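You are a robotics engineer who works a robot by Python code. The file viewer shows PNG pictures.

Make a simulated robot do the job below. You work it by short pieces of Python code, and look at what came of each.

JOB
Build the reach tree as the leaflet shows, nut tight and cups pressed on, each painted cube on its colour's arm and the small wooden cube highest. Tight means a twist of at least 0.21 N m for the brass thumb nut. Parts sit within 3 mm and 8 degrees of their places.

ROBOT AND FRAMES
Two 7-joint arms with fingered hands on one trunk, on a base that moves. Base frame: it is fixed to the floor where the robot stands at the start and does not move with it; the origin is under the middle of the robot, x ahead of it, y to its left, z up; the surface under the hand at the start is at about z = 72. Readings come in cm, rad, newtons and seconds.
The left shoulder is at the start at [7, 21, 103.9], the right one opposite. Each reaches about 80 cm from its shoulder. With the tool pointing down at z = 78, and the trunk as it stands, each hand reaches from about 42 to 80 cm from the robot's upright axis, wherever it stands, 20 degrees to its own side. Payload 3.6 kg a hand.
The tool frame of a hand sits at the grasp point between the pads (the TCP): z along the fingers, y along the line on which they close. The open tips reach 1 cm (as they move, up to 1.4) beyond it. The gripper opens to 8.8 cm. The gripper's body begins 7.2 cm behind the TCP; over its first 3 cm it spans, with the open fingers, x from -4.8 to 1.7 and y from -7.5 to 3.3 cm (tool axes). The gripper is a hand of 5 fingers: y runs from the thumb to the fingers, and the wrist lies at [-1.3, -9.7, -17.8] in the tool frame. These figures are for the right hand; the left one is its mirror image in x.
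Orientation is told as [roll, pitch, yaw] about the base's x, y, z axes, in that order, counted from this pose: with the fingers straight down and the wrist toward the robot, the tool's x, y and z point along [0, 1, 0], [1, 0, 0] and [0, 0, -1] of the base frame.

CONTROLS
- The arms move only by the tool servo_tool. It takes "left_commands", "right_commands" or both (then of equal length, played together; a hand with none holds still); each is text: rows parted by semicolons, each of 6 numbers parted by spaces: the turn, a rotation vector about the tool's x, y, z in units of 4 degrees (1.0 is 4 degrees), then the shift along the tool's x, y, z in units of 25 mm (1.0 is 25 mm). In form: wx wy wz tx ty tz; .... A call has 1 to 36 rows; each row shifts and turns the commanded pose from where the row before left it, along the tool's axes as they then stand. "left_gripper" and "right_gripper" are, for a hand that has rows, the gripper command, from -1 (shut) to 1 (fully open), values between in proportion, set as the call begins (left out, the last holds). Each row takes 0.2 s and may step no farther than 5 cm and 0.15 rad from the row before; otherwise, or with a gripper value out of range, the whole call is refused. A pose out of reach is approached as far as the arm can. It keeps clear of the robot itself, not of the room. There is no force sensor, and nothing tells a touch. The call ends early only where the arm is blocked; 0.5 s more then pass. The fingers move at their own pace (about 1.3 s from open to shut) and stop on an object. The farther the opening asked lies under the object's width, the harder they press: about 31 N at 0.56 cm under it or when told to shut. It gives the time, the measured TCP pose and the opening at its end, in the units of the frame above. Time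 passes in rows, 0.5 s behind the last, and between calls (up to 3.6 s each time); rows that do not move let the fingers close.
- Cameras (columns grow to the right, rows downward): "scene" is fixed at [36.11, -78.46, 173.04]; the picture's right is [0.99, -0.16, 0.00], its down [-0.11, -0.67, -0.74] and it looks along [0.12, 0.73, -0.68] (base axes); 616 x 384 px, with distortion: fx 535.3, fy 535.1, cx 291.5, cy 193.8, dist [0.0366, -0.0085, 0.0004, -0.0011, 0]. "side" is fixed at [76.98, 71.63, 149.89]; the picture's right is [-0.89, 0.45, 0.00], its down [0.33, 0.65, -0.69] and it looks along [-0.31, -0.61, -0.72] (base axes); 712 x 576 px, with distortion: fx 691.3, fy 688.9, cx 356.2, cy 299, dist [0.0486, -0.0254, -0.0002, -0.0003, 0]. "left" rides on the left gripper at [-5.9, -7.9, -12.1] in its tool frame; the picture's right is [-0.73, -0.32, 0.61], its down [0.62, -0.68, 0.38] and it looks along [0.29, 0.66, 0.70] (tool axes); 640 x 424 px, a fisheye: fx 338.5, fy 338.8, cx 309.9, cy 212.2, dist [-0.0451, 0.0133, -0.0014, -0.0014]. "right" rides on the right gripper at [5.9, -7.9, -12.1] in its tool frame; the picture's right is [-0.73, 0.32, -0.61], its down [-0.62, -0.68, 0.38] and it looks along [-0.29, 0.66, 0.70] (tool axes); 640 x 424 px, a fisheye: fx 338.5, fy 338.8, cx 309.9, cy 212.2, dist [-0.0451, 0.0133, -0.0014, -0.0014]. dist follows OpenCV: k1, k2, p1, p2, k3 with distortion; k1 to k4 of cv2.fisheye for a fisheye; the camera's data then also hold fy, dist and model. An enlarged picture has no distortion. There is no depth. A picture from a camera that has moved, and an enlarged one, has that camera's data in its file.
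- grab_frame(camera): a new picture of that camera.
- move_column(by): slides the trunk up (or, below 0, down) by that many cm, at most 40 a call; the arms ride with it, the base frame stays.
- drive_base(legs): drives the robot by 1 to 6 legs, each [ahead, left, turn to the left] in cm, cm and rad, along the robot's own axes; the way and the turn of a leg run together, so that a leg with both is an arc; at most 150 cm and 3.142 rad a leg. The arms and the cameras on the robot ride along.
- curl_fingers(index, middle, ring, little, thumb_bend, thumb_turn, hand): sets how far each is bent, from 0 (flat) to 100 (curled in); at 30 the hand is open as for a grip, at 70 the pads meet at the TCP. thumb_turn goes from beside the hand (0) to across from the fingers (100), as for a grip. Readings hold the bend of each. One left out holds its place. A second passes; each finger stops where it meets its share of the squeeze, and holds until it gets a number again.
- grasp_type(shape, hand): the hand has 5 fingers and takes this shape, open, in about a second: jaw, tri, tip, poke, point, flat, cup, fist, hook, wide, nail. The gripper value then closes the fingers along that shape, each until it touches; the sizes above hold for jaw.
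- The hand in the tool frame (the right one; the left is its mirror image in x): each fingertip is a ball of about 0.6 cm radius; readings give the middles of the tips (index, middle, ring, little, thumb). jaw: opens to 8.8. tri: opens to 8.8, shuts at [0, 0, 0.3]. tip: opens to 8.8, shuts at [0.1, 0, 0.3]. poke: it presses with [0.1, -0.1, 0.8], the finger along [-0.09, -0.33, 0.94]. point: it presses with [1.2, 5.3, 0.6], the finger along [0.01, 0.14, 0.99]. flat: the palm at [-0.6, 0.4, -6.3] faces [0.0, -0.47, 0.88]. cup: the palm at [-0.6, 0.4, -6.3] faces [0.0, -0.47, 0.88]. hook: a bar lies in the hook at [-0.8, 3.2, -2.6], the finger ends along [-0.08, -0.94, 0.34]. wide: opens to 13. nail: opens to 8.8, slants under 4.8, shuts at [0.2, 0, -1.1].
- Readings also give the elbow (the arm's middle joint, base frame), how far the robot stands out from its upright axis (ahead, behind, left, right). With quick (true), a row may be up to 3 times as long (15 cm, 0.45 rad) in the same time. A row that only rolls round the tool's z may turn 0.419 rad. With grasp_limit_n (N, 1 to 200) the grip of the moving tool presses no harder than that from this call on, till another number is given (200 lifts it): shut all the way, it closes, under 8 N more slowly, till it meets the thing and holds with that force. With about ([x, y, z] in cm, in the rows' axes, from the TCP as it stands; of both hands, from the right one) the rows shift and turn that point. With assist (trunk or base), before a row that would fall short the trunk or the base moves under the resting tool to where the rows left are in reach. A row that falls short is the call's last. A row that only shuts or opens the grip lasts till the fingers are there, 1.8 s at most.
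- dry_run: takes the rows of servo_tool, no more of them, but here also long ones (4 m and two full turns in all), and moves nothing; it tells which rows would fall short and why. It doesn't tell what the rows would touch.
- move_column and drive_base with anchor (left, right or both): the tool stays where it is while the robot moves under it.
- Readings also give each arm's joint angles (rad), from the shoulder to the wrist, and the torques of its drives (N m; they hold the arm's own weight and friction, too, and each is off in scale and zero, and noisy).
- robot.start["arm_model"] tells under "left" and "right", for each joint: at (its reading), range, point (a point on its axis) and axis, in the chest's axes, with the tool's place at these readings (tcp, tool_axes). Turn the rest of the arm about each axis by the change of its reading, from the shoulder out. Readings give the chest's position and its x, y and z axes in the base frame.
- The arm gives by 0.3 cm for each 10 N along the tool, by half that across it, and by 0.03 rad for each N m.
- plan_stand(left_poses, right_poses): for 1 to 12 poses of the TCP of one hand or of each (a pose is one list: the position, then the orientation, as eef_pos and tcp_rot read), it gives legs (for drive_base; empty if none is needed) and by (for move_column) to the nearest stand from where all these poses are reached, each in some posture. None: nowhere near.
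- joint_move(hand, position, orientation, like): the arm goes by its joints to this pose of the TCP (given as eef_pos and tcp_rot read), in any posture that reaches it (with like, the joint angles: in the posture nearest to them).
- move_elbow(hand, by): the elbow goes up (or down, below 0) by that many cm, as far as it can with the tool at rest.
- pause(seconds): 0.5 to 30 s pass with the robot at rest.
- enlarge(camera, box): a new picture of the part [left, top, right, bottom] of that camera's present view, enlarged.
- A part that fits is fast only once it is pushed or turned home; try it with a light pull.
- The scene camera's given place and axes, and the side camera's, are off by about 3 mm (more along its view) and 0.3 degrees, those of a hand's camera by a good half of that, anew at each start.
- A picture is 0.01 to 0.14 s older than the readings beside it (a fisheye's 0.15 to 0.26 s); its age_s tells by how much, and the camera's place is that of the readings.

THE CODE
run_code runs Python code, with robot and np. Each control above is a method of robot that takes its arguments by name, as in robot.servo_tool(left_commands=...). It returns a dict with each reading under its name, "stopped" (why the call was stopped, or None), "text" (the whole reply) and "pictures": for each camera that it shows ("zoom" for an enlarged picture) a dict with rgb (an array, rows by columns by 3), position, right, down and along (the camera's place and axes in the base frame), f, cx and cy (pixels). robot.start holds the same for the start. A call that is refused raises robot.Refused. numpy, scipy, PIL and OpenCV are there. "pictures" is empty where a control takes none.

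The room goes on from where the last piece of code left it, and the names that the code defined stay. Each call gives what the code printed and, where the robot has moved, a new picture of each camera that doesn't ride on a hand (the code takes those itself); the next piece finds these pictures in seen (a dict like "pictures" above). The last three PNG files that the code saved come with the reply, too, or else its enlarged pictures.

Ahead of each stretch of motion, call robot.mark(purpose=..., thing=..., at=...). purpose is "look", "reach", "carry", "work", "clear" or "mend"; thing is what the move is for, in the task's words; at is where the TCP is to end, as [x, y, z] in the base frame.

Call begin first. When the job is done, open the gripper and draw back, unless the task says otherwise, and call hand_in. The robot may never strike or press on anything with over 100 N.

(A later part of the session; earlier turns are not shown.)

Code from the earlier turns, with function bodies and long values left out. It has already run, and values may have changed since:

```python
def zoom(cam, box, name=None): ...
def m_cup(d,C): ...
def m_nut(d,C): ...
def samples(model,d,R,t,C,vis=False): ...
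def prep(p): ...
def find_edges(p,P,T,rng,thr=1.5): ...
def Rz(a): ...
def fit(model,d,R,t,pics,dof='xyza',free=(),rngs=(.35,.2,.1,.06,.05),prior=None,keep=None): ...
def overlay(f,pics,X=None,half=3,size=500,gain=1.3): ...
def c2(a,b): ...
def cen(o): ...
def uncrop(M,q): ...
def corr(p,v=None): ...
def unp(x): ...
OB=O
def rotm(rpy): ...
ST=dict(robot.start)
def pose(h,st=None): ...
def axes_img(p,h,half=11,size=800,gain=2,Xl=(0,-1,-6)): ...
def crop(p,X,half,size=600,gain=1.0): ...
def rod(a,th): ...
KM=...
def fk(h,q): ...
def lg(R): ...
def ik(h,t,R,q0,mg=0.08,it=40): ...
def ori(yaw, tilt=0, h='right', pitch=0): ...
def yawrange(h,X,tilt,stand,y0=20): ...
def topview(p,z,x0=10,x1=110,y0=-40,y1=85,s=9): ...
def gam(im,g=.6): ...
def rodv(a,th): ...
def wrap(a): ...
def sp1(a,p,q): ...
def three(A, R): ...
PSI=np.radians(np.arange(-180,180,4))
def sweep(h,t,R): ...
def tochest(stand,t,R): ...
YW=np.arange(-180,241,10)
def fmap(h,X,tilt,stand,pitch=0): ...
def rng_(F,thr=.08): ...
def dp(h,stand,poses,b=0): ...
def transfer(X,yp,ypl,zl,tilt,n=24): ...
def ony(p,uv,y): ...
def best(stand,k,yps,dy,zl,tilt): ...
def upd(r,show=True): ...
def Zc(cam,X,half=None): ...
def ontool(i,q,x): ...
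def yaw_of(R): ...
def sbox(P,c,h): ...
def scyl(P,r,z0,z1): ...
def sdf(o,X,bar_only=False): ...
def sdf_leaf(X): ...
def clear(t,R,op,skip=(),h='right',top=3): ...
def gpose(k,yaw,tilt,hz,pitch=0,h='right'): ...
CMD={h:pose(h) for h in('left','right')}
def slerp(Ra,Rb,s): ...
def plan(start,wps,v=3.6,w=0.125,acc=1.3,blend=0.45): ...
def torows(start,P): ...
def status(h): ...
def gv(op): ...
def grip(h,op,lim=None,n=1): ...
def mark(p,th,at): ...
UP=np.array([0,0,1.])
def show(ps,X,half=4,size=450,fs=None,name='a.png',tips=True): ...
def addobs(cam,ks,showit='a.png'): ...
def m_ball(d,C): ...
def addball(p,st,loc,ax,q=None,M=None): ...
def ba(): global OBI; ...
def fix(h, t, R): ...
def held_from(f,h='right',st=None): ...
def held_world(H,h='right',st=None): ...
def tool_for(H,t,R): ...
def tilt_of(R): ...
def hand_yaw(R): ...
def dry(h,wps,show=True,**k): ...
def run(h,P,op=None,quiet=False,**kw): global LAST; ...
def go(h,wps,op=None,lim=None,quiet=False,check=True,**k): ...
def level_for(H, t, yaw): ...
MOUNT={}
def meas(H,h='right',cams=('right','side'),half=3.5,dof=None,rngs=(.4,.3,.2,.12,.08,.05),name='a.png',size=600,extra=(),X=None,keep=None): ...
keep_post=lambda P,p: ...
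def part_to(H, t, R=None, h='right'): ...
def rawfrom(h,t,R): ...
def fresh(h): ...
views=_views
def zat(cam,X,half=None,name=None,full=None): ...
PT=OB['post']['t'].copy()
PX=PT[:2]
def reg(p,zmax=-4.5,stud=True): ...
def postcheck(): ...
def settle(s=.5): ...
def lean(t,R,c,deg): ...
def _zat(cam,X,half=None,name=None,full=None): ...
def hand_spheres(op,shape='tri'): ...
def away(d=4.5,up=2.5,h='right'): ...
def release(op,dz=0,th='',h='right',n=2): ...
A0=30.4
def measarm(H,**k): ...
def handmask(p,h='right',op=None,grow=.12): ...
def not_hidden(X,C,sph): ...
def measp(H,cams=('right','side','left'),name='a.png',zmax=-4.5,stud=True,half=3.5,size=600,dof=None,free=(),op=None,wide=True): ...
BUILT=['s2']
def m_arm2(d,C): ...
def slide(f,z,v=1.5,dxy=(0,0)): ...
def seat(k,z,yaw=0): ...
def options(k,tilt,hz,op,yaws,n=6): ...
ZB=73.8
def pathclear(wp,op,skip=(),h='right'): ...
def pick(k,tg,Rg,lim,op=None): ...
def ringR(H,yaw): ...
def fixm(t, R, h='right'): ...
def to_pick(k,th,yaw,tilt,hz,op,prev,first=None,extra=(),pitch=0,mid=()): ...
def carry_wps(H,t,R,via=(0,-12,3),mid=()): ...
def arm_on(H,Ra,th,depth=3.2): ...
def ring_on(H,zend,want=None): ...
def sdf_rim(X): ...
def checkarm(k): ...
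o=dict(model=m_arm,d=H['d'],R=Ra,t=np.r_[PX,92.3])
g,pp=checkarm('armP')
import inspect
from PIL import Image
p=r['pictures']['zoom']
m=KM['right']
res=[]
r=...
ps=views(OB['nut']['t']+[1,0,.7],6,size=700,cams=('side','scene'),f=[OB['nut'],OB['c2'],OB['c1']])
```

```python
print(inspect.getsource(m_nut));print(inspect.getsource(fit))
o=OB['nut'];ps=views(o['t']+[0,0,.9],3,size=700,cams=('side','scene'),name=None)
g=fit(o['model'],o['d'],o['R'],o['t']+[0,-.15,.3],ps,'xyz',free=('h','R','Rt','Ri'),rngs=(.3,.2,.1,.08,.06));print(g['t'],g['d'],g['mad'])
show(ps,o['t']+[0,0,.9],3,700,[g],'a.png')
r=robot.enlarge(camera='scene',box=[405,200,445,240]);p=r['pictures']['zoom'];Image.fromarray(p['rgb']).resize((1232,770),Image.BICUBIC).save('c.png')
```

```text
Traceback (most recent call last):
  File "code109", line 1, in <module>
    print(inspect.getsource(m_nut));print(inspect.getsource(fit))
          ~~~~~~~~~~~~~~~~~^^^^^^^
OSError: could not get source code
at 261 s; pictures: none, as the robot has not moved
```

```python
o=OB['nut'];ps=views(o['t']+[0,0,.9],3,size=700,cams=('side','scene'),name=None)
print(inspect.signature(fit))
g=fit(o['model'],o['d'],o['R'],o['t']+[0,-.15,.3],ps,'xyz',free=('h','R','Rt','Ri'),rngs=(.3,.2,.1,.08,.06));print(g['t'],g['d'],g['mad'])
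show(ps,o['t']+[0,0,.9],3,700,[g],'a.png')
r=robot.enlarge(camera='scene',box=[405,200,445,240]);p=r['pictures']['zoom'];Image.fromarray(p['rgb']).resize((1232,770),Image.BICUBIC).save('c.png')
```

```text
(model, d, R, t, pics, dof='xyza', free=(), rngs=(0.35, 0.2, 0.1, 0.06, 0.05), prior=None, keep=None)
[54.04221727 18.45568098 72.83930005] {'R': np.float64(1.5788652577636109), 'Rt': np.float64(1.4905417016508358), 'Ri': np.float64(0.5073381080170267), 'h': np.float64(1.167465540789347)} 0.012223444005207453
at 261 s; pictures: a.png, c.png
```

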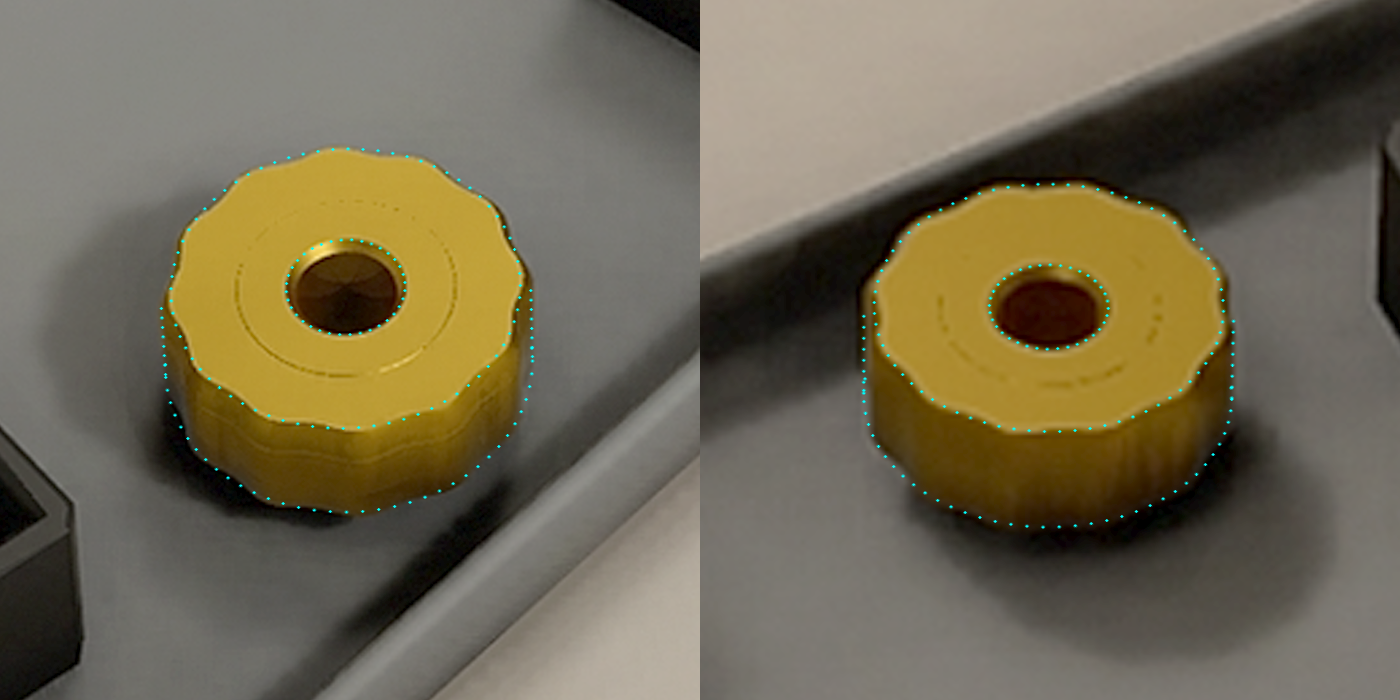

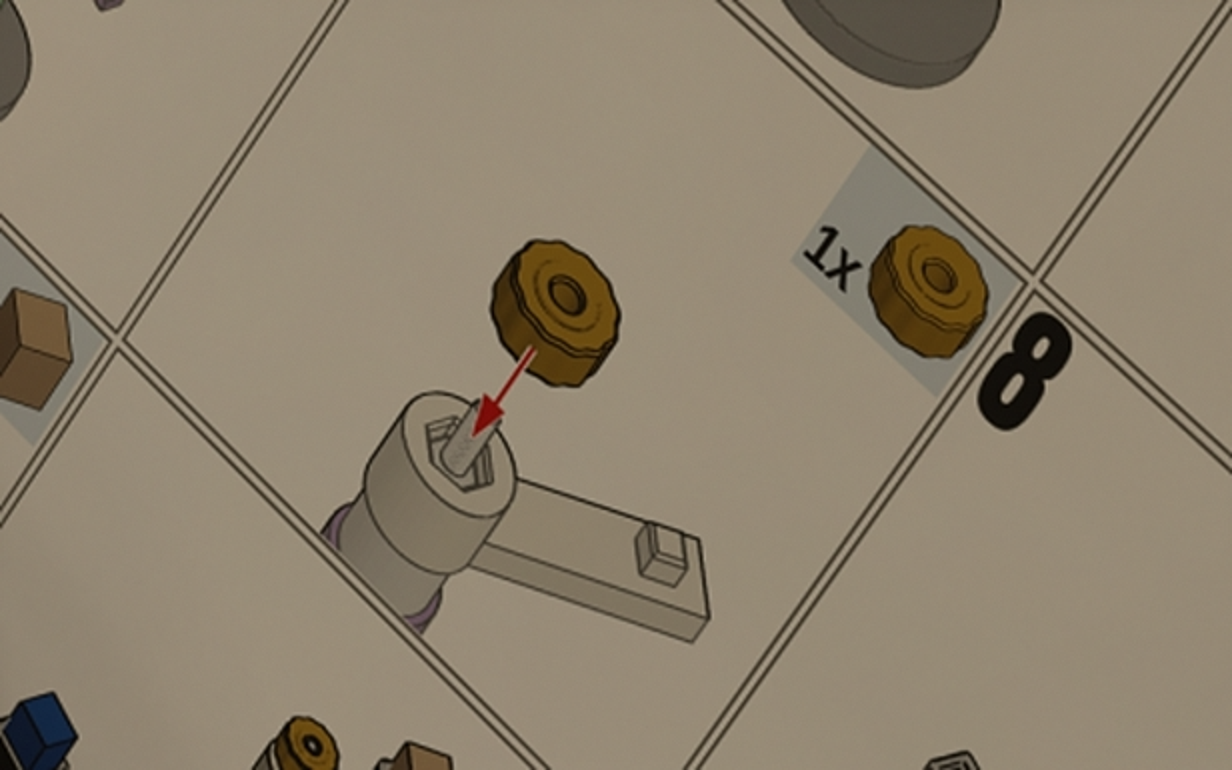

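```python
OB['nut']=dict(OB['nut'],t=np.array([54.04,18.46,72.83]),d=dict(R=1.58,Rt=1.49,Ri=.505,h=1.18))
res=[]
for y in list(range(-60,-10,5))+list(range(35,110,5)):
  for pi in (0,4,8):
    for tl in (0,):
        c=clear(*gpose('nut',y,tl,.62,pi),3.6,['nut'],top=3);res.append((c[0][1],y,pi,tl,c))
res.sort(key=lambda r:-r[0])
for r in res[:12]: print(r)
print([r[:2] for r in res if r[2]==0 and r[3]==0][:8])
print(YW,PSI[:3],PSI[-1],len(PSI))
def stand(): 
    b=ST['robot x, y, heading'];return [b[0],b[1],np.degrees(b[2]),ST['chest position'][2]]
for dz in (0,6,12,18):
    s=stand();s[3]+=dz;F=fmap('right',np.r_[PX,94],0,s);m=F[0].max(1)
    print(dz,[int(y) for y,v in zip(YW,m) if v>.1])
```

```text
(0.14, 55, 8, 0, [('rim', 0.14), ('c2', 0.33), ('c1', 1.2)])
(0.08, 50, 8, 0, [('c2', 0.08), ('rim', 0.25), ('c1', 1.04)])
(0.07, 50, 0, 0, [('c2', 0.07), ('rim', 0.08), ('c1', 1.39)])
(0.07, 50, 4, 0, [('c2', 0.07), ('rim', 0.15), ('c1', 1.2)])
(0.05, 60, 8, 0, [('rim', 0.05), ('c2', 0.58), ('c1', 1.41)])
(0.03, 55, 4, 0, [('rim', 0.03), ('c2', 0.33), ('c1', 1.34)])
(0.01, -20, 8, 0, [('c2', 0.01), ('rim', 0.06), ('c1', 1.84)])
(-0.02, 65, 8, 0, [('rim', -0.02), ('c2', 0.81), ('c1', 1.66)])
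(-0.04, -15, 8, 0, [('c2', -0.04), ('rim', 0.22), ('c1', 1.6)])
(-0.05, -25, 4, 0, [('c2', -0.05), ('rim', 0.06), ('c1', 2.18)])
(-0.06, -30, 4, 0, [('rim', -0.06), ('c2', 0.05), ('c1', 2.45)])
(-0.06, 55, 0, 0, [('rim', -0.06), ('c2', 0.33), ('c1', 1.51)])
[(0.07, 50), (-0.06, 55), (-0.07, -30), (-0.08, -35), (-0.16, -40), (-0.16, -25), (-0.18, 60), (-0.19, 45)]
[-180 -170 -160 -150 -140 -130 -120 -110 -100  -90  -80  -70  -60  -50
  -40  -30  -20  -10    0   10   20   30   40   50   60   70   80   90
  100  110  120  130  140  150  160  170  180  190  200  210  220  230
  240] [-3.14159265 -3.07177948 -3.00196631] 3.07177948351002 90
0 [-30, -20, -10, 0, 10, 20, 30, 40, 50, 60, 70, 80, 90, 100, 110, 120, 130, 140]
6 [-30, -20, -10, 0, 10, 20, 30, 40, 50, 60, 70, 80, 90, 100, 110, 120, 130, 140]
12 [-30, -20, -10, 0, 10, 20, 30, 40, 50, 60, 70, 80, 90, 100, 110, 120, 130]
18 [-30, -20, -10, 0, 10, 20, 30, 40, 50, 60, 70, 80, 90, 100, 110, 120]
at 261 s; pictures: none, as the robot has not moved
```

```python
t,R=CMD['right']
tg,Rg=to_pick('nut','brass thumb nut',52,0,.62,3.9,('armW','white arm'),pitch=5,extra=['c2'],first=[(t+[0,0,3.4],R,1.3),(t+[.5,-9,3.6],R)])
checkarm('armW')
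```

```text
least room [('post', 0.83), ('post', 0.88), ('post', 1.26)]
right t=266.5 [54.   18.47 76.35] err [-0.31 -0.08  0.05] [-0.29  0.33  0.34] open 3.93 q [0.951, 1.189, -1.74, 1.812, 0.234, -0.367, 1.141] chest z 120.48
[-0.04  0.03  2.66]
right [-0.06  0.02  0.  ] 0.011
armW z 90.8 want 90.8 tilt [ 0.53 -1.  ] yaw -28.7 0.01
at 267 s; pictures: scene, side, a.png
```

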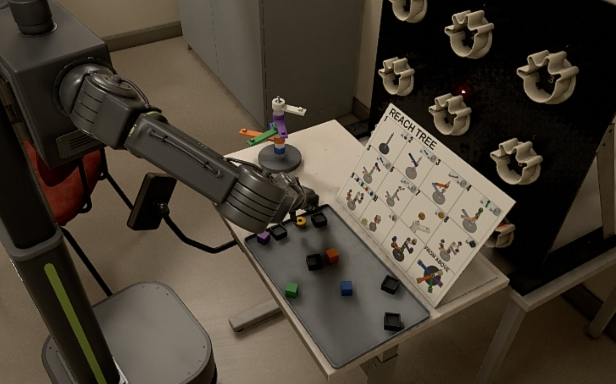

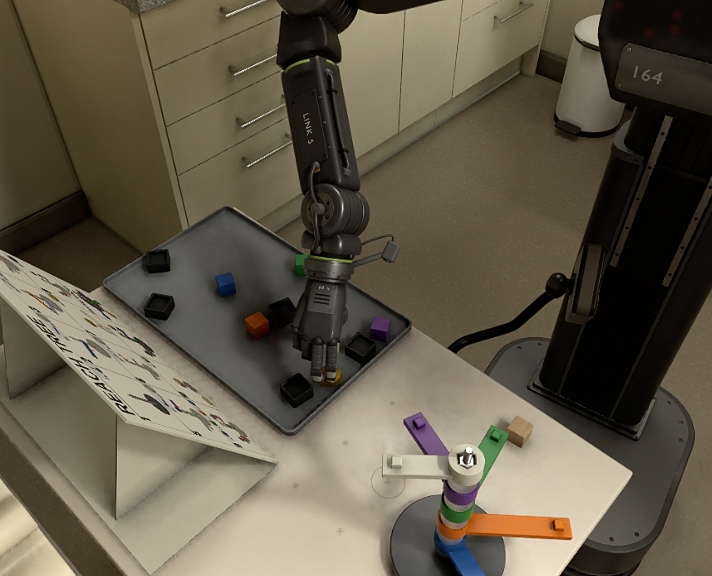

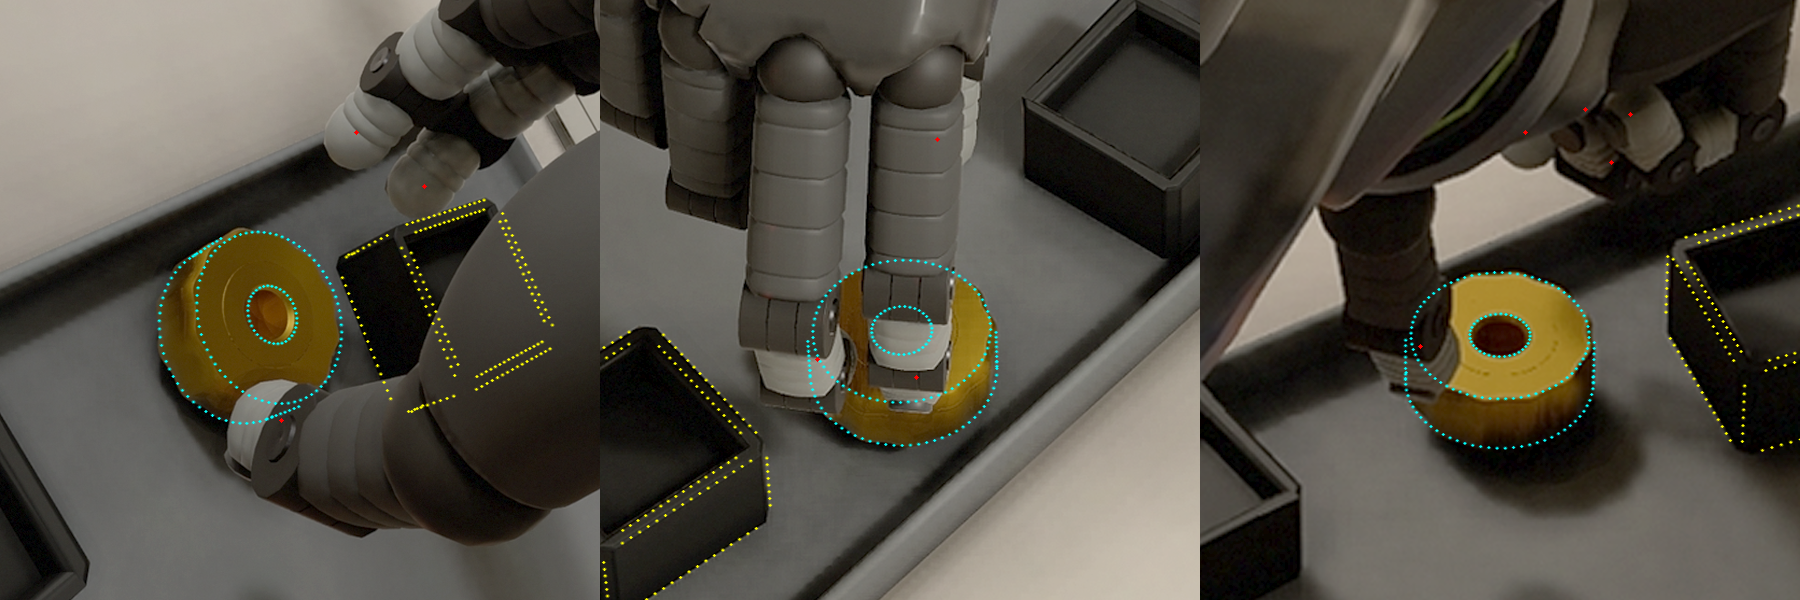

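```python
mark('reach','brass thumb nut',tg)
H=pick('nut',tg+[-.05,.02,0]-.06*Rg[:,1],Rg,9,op=3.55)
settle()
W=held_world(H)
ps=views(W['t']+[0,0,.6],4,size=600,f=[W,OB['c2']],cams=('right','side','scene'))
```

```text
at grasp [ 0.05 -0.06 -0.08]
right t=269.3 [53.99 18.36 73.57] err [-0.27 -0.14 -0.06] [-0.25  0.22  0.36] open 2.7 q [0.827, 1.141, -1.658, 1.73, 0.112, -0.332, 1.216] chest z 120.48
  tips [[0.72, 1.87, 0.35], [-0.72, 1.86, 0.35], [-2.04, -0.61, -4.9], [-2.97, -0.72, -5.37], [0.03, -1.92, 0.22]] [58.0, 58.0, 97.0, 98.0, 57.0, 100.0]
at 270 s; pictures: scene, side, a.png
```

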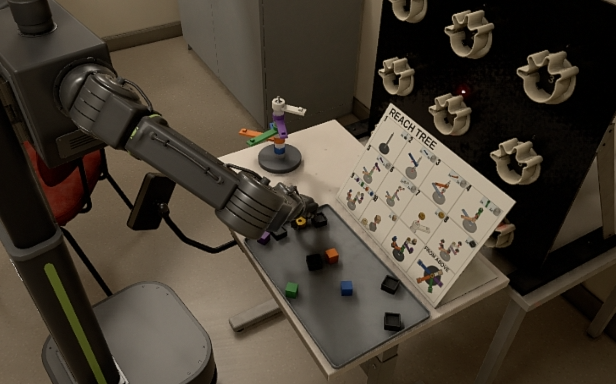

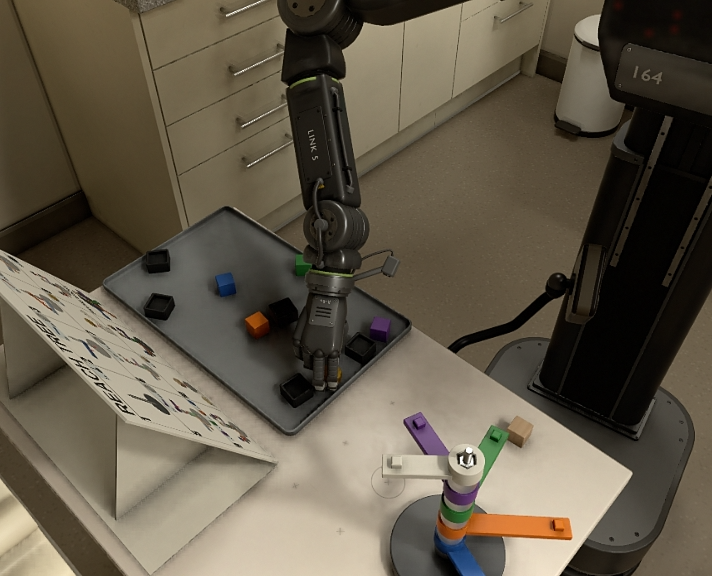

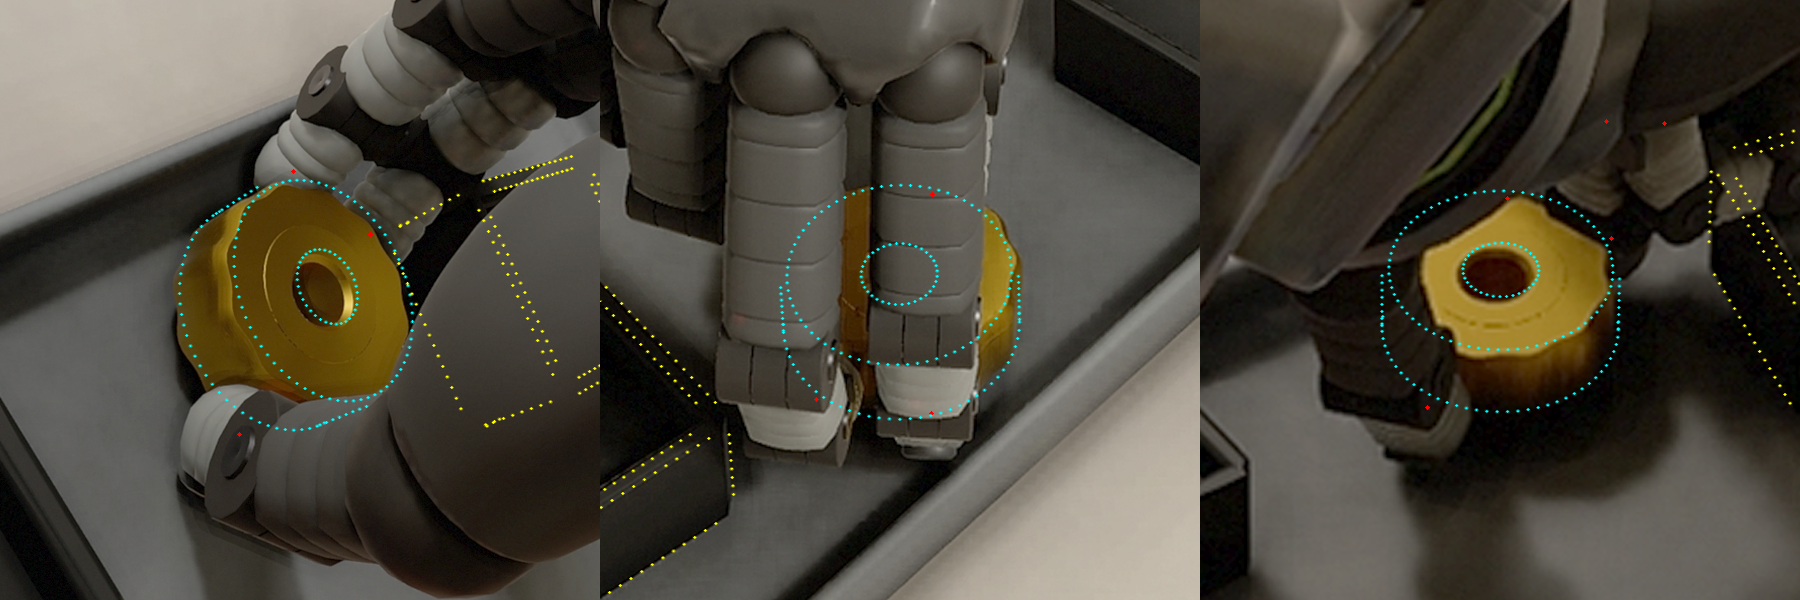

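```python
for Y in (95,105,115,125,135):
    wp=carry_wps(H,PT+[0,0,1.0],ringR(H,Y))
    a=dry('right',wp,show=False)
    tp,Rp=wp[-1][:2]
    ex=[(tp-1.6*UP,Rz(-d)@Rp) for d in np.linspace(0,Y+25,4)]
    print(Y,a,dry('right',wp+ex))
```

```text
95 True True
105 True True
115 True True
125 True True
135 True True
at 270 s; pictures: scene, side
```

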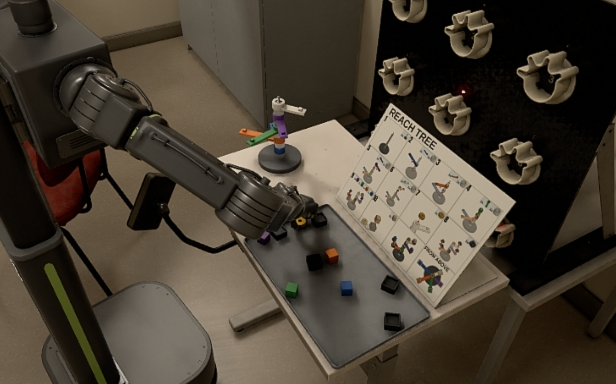

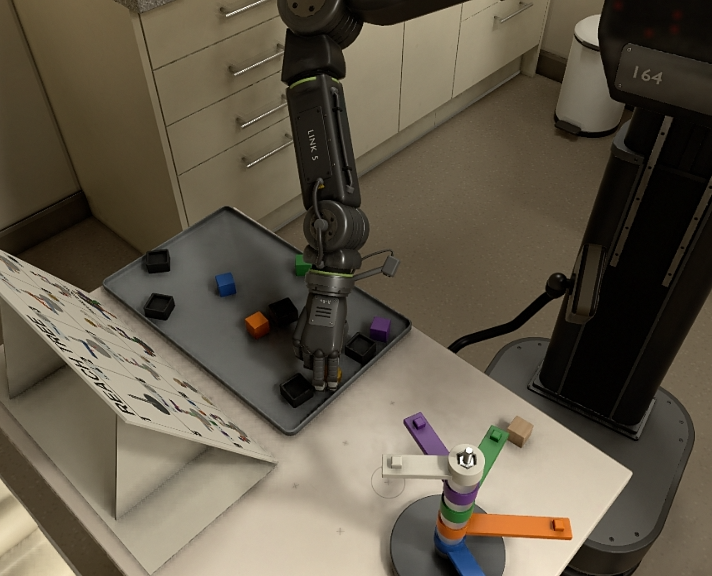

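```python
s=stand()
for y in (-25,-10,20,60,100,115,125,135):
    Q,mg,El,W=sweep('right',*tochest(s,np.r_[PX,94.5],ori(y,0,'right',3)))
    ok=mg[0]>.05;E=El@Rz(s[2]).T+[s[0],s[1],s[3]]
    i=np.where(ok)[0];print(y,'psi',np.degrees(PSI[i]).round(0)[[0,-1]],len(i),'elbow',E[i[0]].round(0),E[i[-1]].round(0),'best',E[mg[0].argmax()].round(0),Q[0,mg[0].argmax()].round(2),mg[0].max().round(2))
```

```text
-25 psi [-148. -140.] 3 elbow [ 38.  26. 129.] [ 39.  25. 128.] best [ 39.  26. 128.] [ 1.9  -0.15 -2.43  1.27  1.64 -1.28  2.28] 0.13
-10 psi [-148. -124.] 7 elbow [ 39.  25. 130.] [ 43.  21. 126.] best [ 41.  23. 128.] [ 1.89 -0.02 -2.33  1.43  1.38 -1.23  2.18] 0.19
20 psi [-144.  -96.] 13 elbow [ 41.  20. 132.] [ 46.  13. 118.] best [ 45.  16. 127.] [ 1.83  0.23 -2.2   1.63  1.01 -1.05  1.85] 0.36
60 psi [-140.  -40.] 26 elbow [ 44.  15. 131.] [ 40.  11. 101.] best [ 47.   9. 121.] [ 1.61  0.51 -1.9   1.65  1.02 -0.74  0.92] 0.66
100 psi [-132.  -40.] 24 elbow [ 46.  13. 127.] [ 41.  12. 103.] best [ 47.   9. 119.] [ 1.53  0.5  -1.8   1.36  1.96 -0.7  -0.58] 0.72
115 psi [-124.  -52.] 19 elbow [ 46.  13. 124.] [ 44.  12. 107.] best [ 47.  11. 119.] [ 1.56  0.43 -1.86  1.19  2.29 -0.84 -1.05] 0.57
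125 psi [-124.  -60.] 17 elbow [ 46.  15. 123.] [ 44.  13. 110.] best [ 46.  13. 119.] [ 1.55  0.36 -1.85  1.06  2.39 -1.   -1.28] 0.41
135 psi [-120.  -76.] 12 elbow [ 45.  17. 121.] [ 45.  15. 114.] best [ 45.  16. 120.] [ 1.59  0.26 -1.99  0.9   2.59 -1.13 -1.54] 0.27
at 270 s; pictures: none, as the robot has not moved
```

```python
wp=carry_wps(H,PT+[0,0,1.0],ringR(H,120),via=(0,-11,2.5))
pathclear(wp,2.7,['nut'])
mark('carry','brass thumb nut',wp[-1][0])
go('right',wp);settle()
H,f,ps=measp(H,half=3)
```

```text
least room [('c2', 0.28), ('c2', 1.3), ('post', 1.59)]
right t=274.9 [52.85 46.47 96.12] err [-0.19 -0.04 -0.06] [-0.58  0.23  0.18] open 2.48 q [1.536, 0.435, -1.749, 1.148, 2.283, -0.965, -1.131] chest z 119.92
Traceback (most recent call last):
  File "code116", line 5, in <module>
    H,f,ps=measp(H,half=3)
           ~~~~~^^^^^^^^^^
  File "code53", line 43, in measp
    g=fit(o['model'],o['d'],o['R'],o['t'],[p,pw],'xy',rngs=(.3,.2,.1,.06,.05),keep=kp);d=g['t']-o['t']
ValueError: operands could not be broadcast together with shapes (484,154) (90,3)
at 275 s; pictures: scene, side, 1410_zoom.png, 1412_zoom.png, 1414_zoom.png
```

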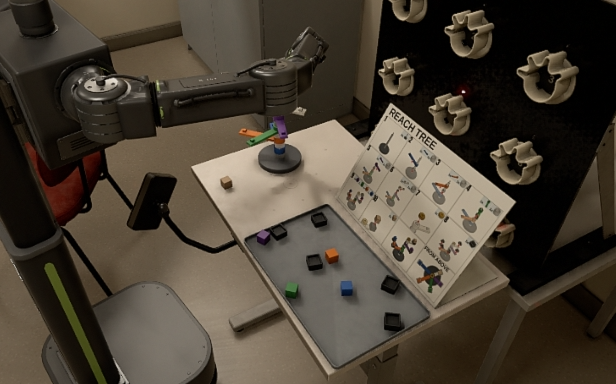

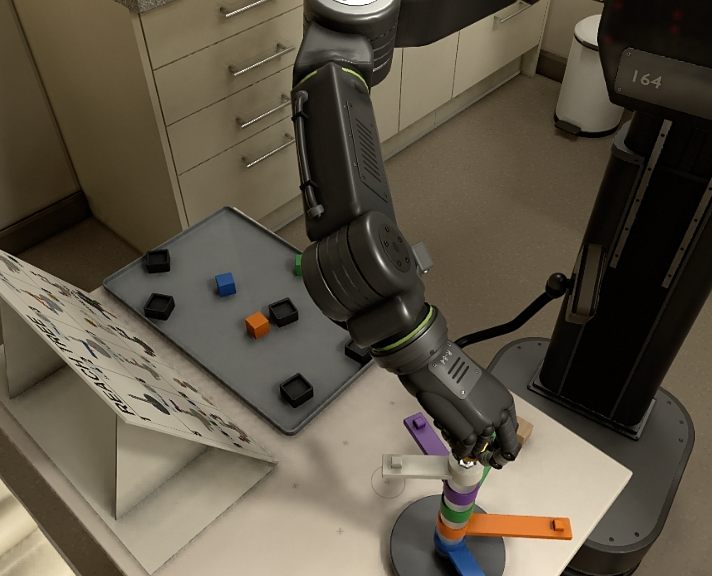

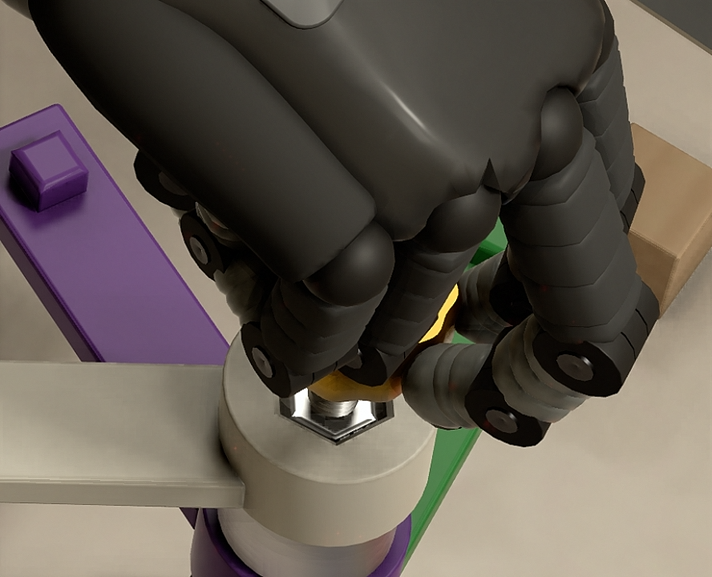

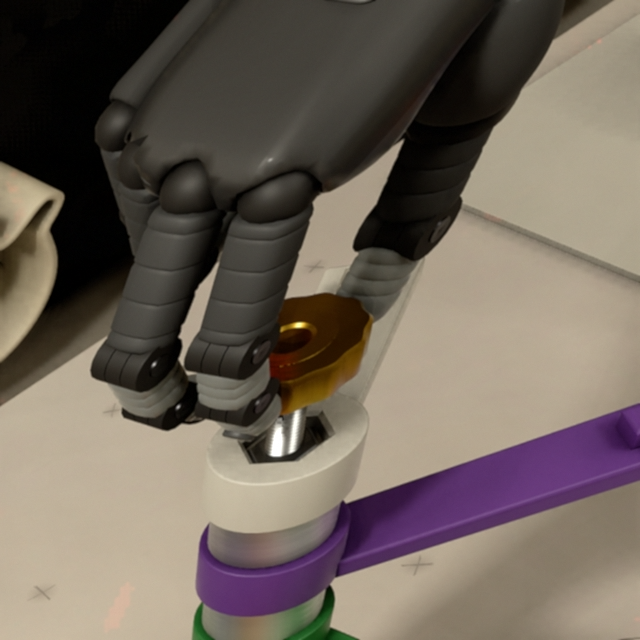

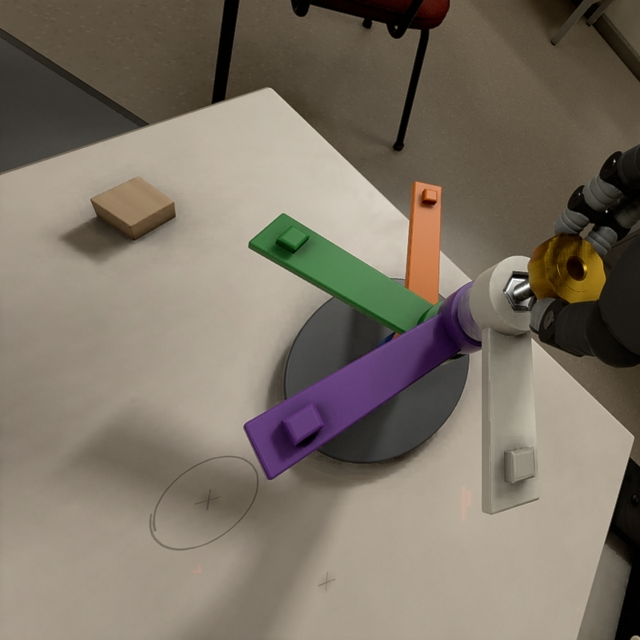

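```python
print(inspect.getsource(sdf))
import traceback
try: measp(H,half=3)
except Exception: print(traceback.format_exc())
ps=views(held_world(H)['t']+[0,0,.3],3,size=600,f=[held_world(H),OB['post']],cams=('right','side','left'))
```

```text
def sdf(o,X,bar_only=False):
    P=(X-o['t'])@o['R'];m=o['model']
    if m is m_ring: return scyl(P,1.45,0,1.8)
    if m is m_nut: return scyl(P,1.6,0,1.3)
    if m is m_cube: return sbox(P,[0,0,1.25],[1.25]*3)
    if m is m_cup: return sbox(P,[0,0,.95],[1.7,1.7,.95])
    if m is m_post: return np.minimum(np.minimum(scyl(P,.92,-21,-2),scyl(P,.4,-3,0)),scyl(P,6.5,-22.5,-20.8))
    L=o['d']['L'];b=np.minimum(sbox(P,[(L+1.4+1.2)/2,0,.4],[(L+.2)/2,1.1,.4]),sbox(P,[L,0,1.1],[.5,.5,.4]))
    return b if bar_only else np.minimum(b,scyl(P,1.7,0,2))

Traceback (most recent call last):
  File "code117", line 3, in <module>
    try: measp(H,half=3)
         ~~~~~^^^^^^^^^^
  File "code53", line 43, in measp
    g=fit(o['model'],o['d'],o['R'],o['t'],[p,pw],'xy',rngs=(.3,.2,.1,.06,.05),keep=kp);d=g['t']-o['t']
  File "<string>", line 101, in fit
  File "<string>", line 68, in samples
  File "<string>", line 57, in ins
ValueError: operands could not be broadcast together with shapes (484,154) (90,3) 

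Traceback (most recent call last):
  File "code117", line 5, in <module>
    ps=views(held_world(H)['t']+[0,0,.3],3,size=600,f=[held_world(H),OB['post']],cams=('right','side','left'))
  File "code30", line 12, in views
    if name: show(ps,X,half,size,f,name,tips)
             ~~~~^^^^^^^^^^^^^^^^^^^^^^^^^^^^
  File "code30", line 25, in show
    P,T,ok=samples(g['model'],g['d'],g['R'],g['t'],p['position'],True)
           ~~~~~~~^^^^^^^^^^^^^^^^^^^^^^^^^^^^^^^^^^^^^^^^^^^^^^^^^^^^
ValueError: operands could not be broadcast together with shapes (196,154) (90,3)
at 275 s; pictures: 1425_zoom.png, 1427_zoom.png, 1429_zoom.png
```

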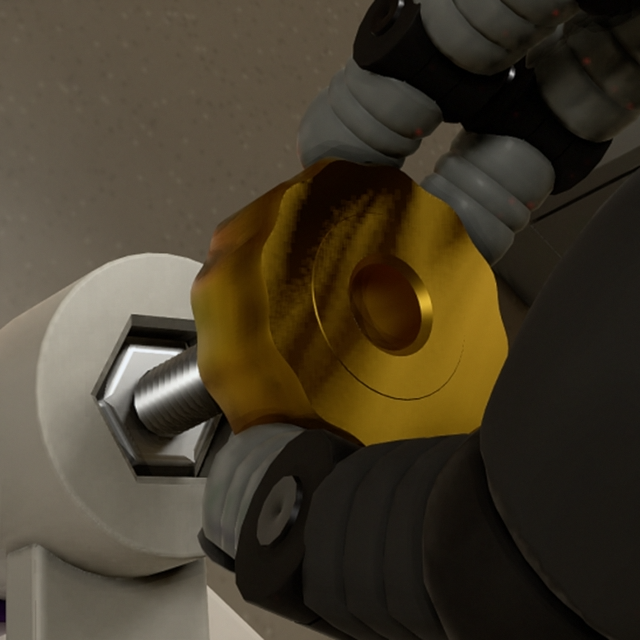

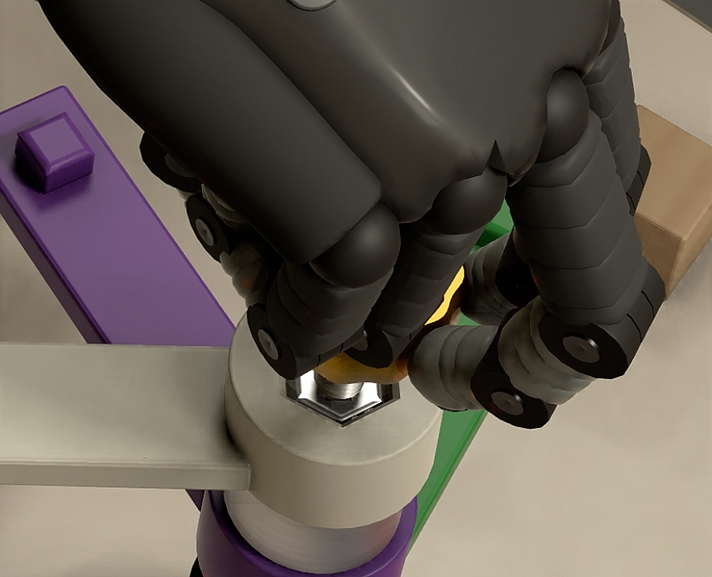

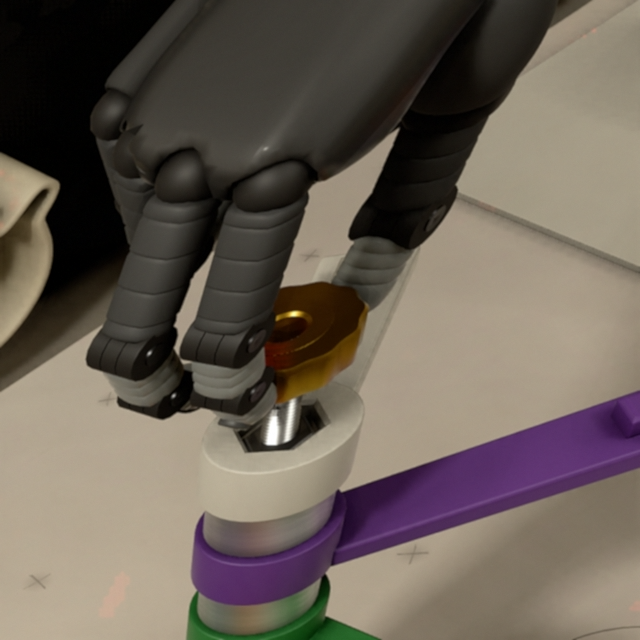

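```python
import types,dis,builtins
def gl(c):
    s={i.argval for i in dis.get_instructions(c) if i.opname=='LOAD_GLOBAL'}
    for k in c.co_consts:
        if isinstance(k,types.CodeType): s|=gl(k)
    return s
use={}
for n,fn in list(globals().items()):
    if isinstance(fn,types.FunctionType) and fn.__globals__ is globals():
        for g_ in gl(fn.__code__):
            if g_ in globals() and not callable(globals()[g_]) and not isinstance(globals()[g_],types.ModuleType): use.setdefault(g_,[]).append(n)
for k,v in use.items(): print(k,type(globals()[k]).__name__,getattr(globals()[k],'shape',''),v[:6])
for k in m_nut.__code__.co_consts:
    if isinstance(k,types.CodeType): dis.dis(k)
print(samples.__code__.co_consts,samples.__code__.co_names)
```

```text
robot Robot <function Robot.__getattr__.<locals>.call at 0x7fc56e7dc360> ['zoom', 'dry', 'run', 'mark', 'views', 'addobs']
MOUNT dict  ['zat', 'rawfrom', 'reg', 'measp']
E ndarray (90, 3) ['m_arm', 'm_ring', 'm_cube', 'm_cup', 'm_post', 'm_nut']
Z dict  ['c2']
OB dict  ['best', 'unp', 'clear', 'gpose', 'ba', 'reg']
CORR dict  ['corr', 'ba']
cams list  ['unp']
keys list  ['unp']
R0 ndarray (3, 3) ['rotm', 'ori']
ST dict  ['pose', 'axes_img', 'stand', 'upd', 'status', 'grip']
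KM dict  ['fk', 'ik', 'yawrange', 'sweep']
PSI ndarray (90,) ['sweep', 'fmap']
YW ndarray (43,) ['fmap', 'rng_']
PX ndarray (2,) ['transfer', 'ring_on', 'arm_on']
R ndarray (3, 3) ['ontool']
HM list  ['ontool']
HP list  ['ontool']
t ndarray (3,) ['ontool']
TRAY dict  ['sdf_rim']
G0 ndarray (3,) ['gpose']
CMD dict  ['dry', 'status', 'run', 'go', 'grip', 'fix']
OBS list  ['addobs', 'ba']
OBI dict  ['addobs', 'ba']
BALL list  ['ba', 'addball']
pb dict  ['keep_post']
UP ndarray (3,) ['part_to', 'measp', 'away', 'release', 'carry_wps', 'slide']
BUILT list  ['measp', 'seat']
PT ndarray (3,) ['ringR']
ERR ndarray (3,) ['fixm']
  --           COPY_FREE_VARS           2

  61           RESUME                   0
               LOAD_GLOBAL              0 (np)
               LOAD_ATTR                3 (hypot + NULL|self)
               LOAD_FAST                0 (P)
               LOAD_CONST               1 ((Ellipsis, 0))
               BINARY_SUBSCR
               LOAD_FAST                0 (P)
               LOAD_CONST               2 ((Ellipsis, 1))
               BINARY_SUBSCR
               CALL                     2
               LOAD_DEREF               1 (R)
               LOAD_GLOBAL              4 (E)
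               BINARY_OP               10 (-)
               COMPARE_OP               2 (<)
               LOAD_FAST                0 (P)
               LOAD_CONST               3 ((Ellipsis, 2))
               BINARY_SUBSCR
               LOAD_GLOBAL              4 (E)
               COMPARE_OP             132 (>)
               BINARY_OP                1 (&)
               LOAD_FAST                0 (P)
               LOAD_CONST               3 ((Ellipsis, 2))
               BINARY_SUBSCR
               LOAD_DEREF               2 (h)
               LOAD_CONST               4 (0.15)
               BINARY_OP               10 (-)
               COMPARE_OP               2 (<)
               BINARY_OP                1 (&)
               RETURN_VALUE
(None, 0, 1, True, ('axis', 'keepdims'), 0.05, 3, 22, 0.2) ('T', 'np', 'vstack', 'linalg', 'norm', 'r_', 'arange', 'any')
at 275 s; pictures: none, as the robot has not moved
```

```python
E=0.02
H0=H
H,f,ps=measp(H,half=3,cams=('right','left'),size=700)
```

```text
reg right [-0.05 -0.06] 0.012 [6, 71]; reg left [0.08 0.01] 0.015 [6, 62]; 
held: off axis [0.261 0.161] z 95.19 tilt [-0.77 -1.53] yaw 56.5 mad 0.012 | moved in hand [ 0.17  0.09 -0.19] [ 1.9 -0.8 -0. ]
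lean 1.5 in hand [-0.17  0.02  0.94]
at 275 s; pictures: a.png
```

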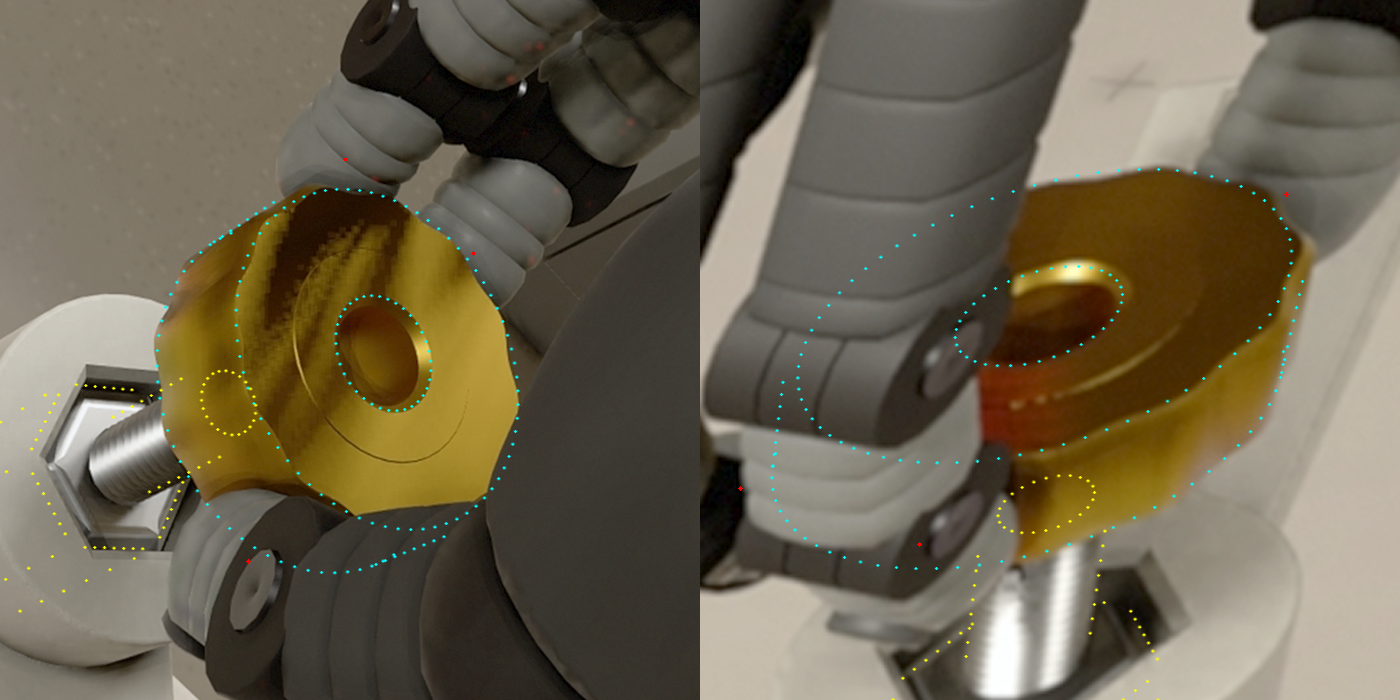

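```python
def regcam(p,W,op,refs=('armW',),extra=()):
    sph=handmask(None,op=op);ds=[]
    for k in refs:
        o=OB[k]
        def kp(P,q):
            Xw=P@o['R'].T+o['t'];v=q['position']-Xw;v/=np.linalg.norm(v,axis=1,keepdims=True)
            Qq=Xw[:,None]+v[:,None]*np.arange(.15,20,.25)[None,:,None];ok=not_hidden(Xw,q['position'],sph)
            for kk,b in ([('h',W)] if W else [])+[(kk,OB[kk]) for kk in BUILT if kk!=k]: ok&=~(sdf(b,Qq)<.03).any(1)
            return ok
        g=fit(o['model'],o['d'],o['R'],o['t'],[p,*extra],'xy',rngs=(.3,.2,.1,.06,.05),keep=kp);ds.append((g['t']-o['t'],sum(g['n']),g['mad']))
    print('reg',p['cam'],[(d[:2].round(2),n,round(m_,3)) for d,n,m_ in ds])
    return sum(d*n for d,n,_ in ds)/sum(n for _,n,_ in ds)
def measn(H,cams=('right','left'),op=2.6,size=700,name='a.png',dof='xyzrp',W=None):
    W=W or held_world(H);X=W['t']+[0,0,-.6];sph=handmask(None,op=op);ps=[]
    for p in views(X,3.4,cams,name=None):
        if p['cam'] in MOUNT: p=dict(p,position=p['position']-regcam(p,W,op))
        ps.append(p)
    kh=lambda P,q:not_hidden(P@W['R'].T+W['t'],q['position'],sph)
    f=min([fit(W['model'],W['d'],W['R'],W['t']+dz*UP,ps,dof,rngs=(.4,.3,.2,.12,.08,.06),keep=kh) for dz in(-.12,.12)],key=lambda f:f['mad'])
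    print('nut: off axis',(f['t'][:2]-PX).round(3),'collar z',(f['t'][2]-.41).round(2),'tilt',tilt_of(f['R']),'mad',round(f['mad'],3),'| moved in hand',(f['t']-W['t']).round(2),np.degrees(lg(f['R']@W['R'].T)).round(1))
    if name: show(ps,X,3.4,size,[f,OB['armW'],OB['post']],name)
    return held_from(f),f,ps
H,f,ps=measn(H)
```

```text
reg right [(array([ 0.02, -0.08]), 147, 0.011)]
reg left [(array([ 0.13, -0.02]), 196, 0.012)]
nut: off axis [0.179 0.155] collar z 94.79 tilt [-0.25 -1.12] mad 0.013 | moved in hand [-0.08 -0.01  0.02] [-0.4  0.5  0. ]
at 275 s; pictures: a.png
```

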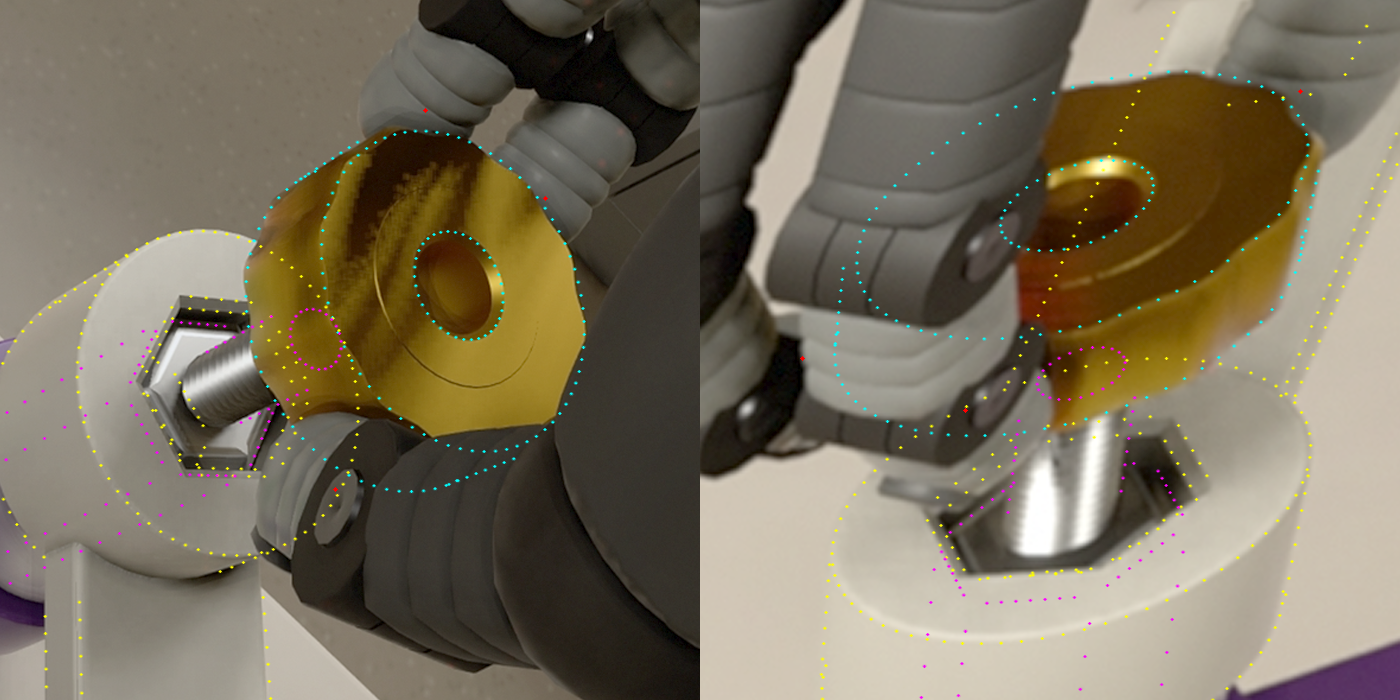

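```python
mark('carry','brass thumb nut onto the stud',np.r_[PX,95.0])
t1,R1=part_to(H,np.r_[PX+[-.02,0],94.98])
go('right',[(t1,R1,.2)]);settle()
H,f,ps=measn(H)
```

```text
right t=276.6 [52.46 46.18 95.81] err [-0.38 -0.19 -0.15] [-0.4   0.23  0.12] open 2.55 q [1.539, 0.436, -1.758, 1.161, 2.276, -0.969, -1.112] chest z 119.92
reg right [(array([-0.06, -0.17]), 105, 0.011)]
reg left [(array([ 0.13, -0.02]), 136, 0.012)]
nut: off axis [-0.137 -0.137] collar z 94.55 tilt [0.19 0.33] mad 0.013 | moved in hand [0.09 0.   0.09] [-0.5  0.2  0. ]
at 277 s; pictures: scene, side, a.png
```

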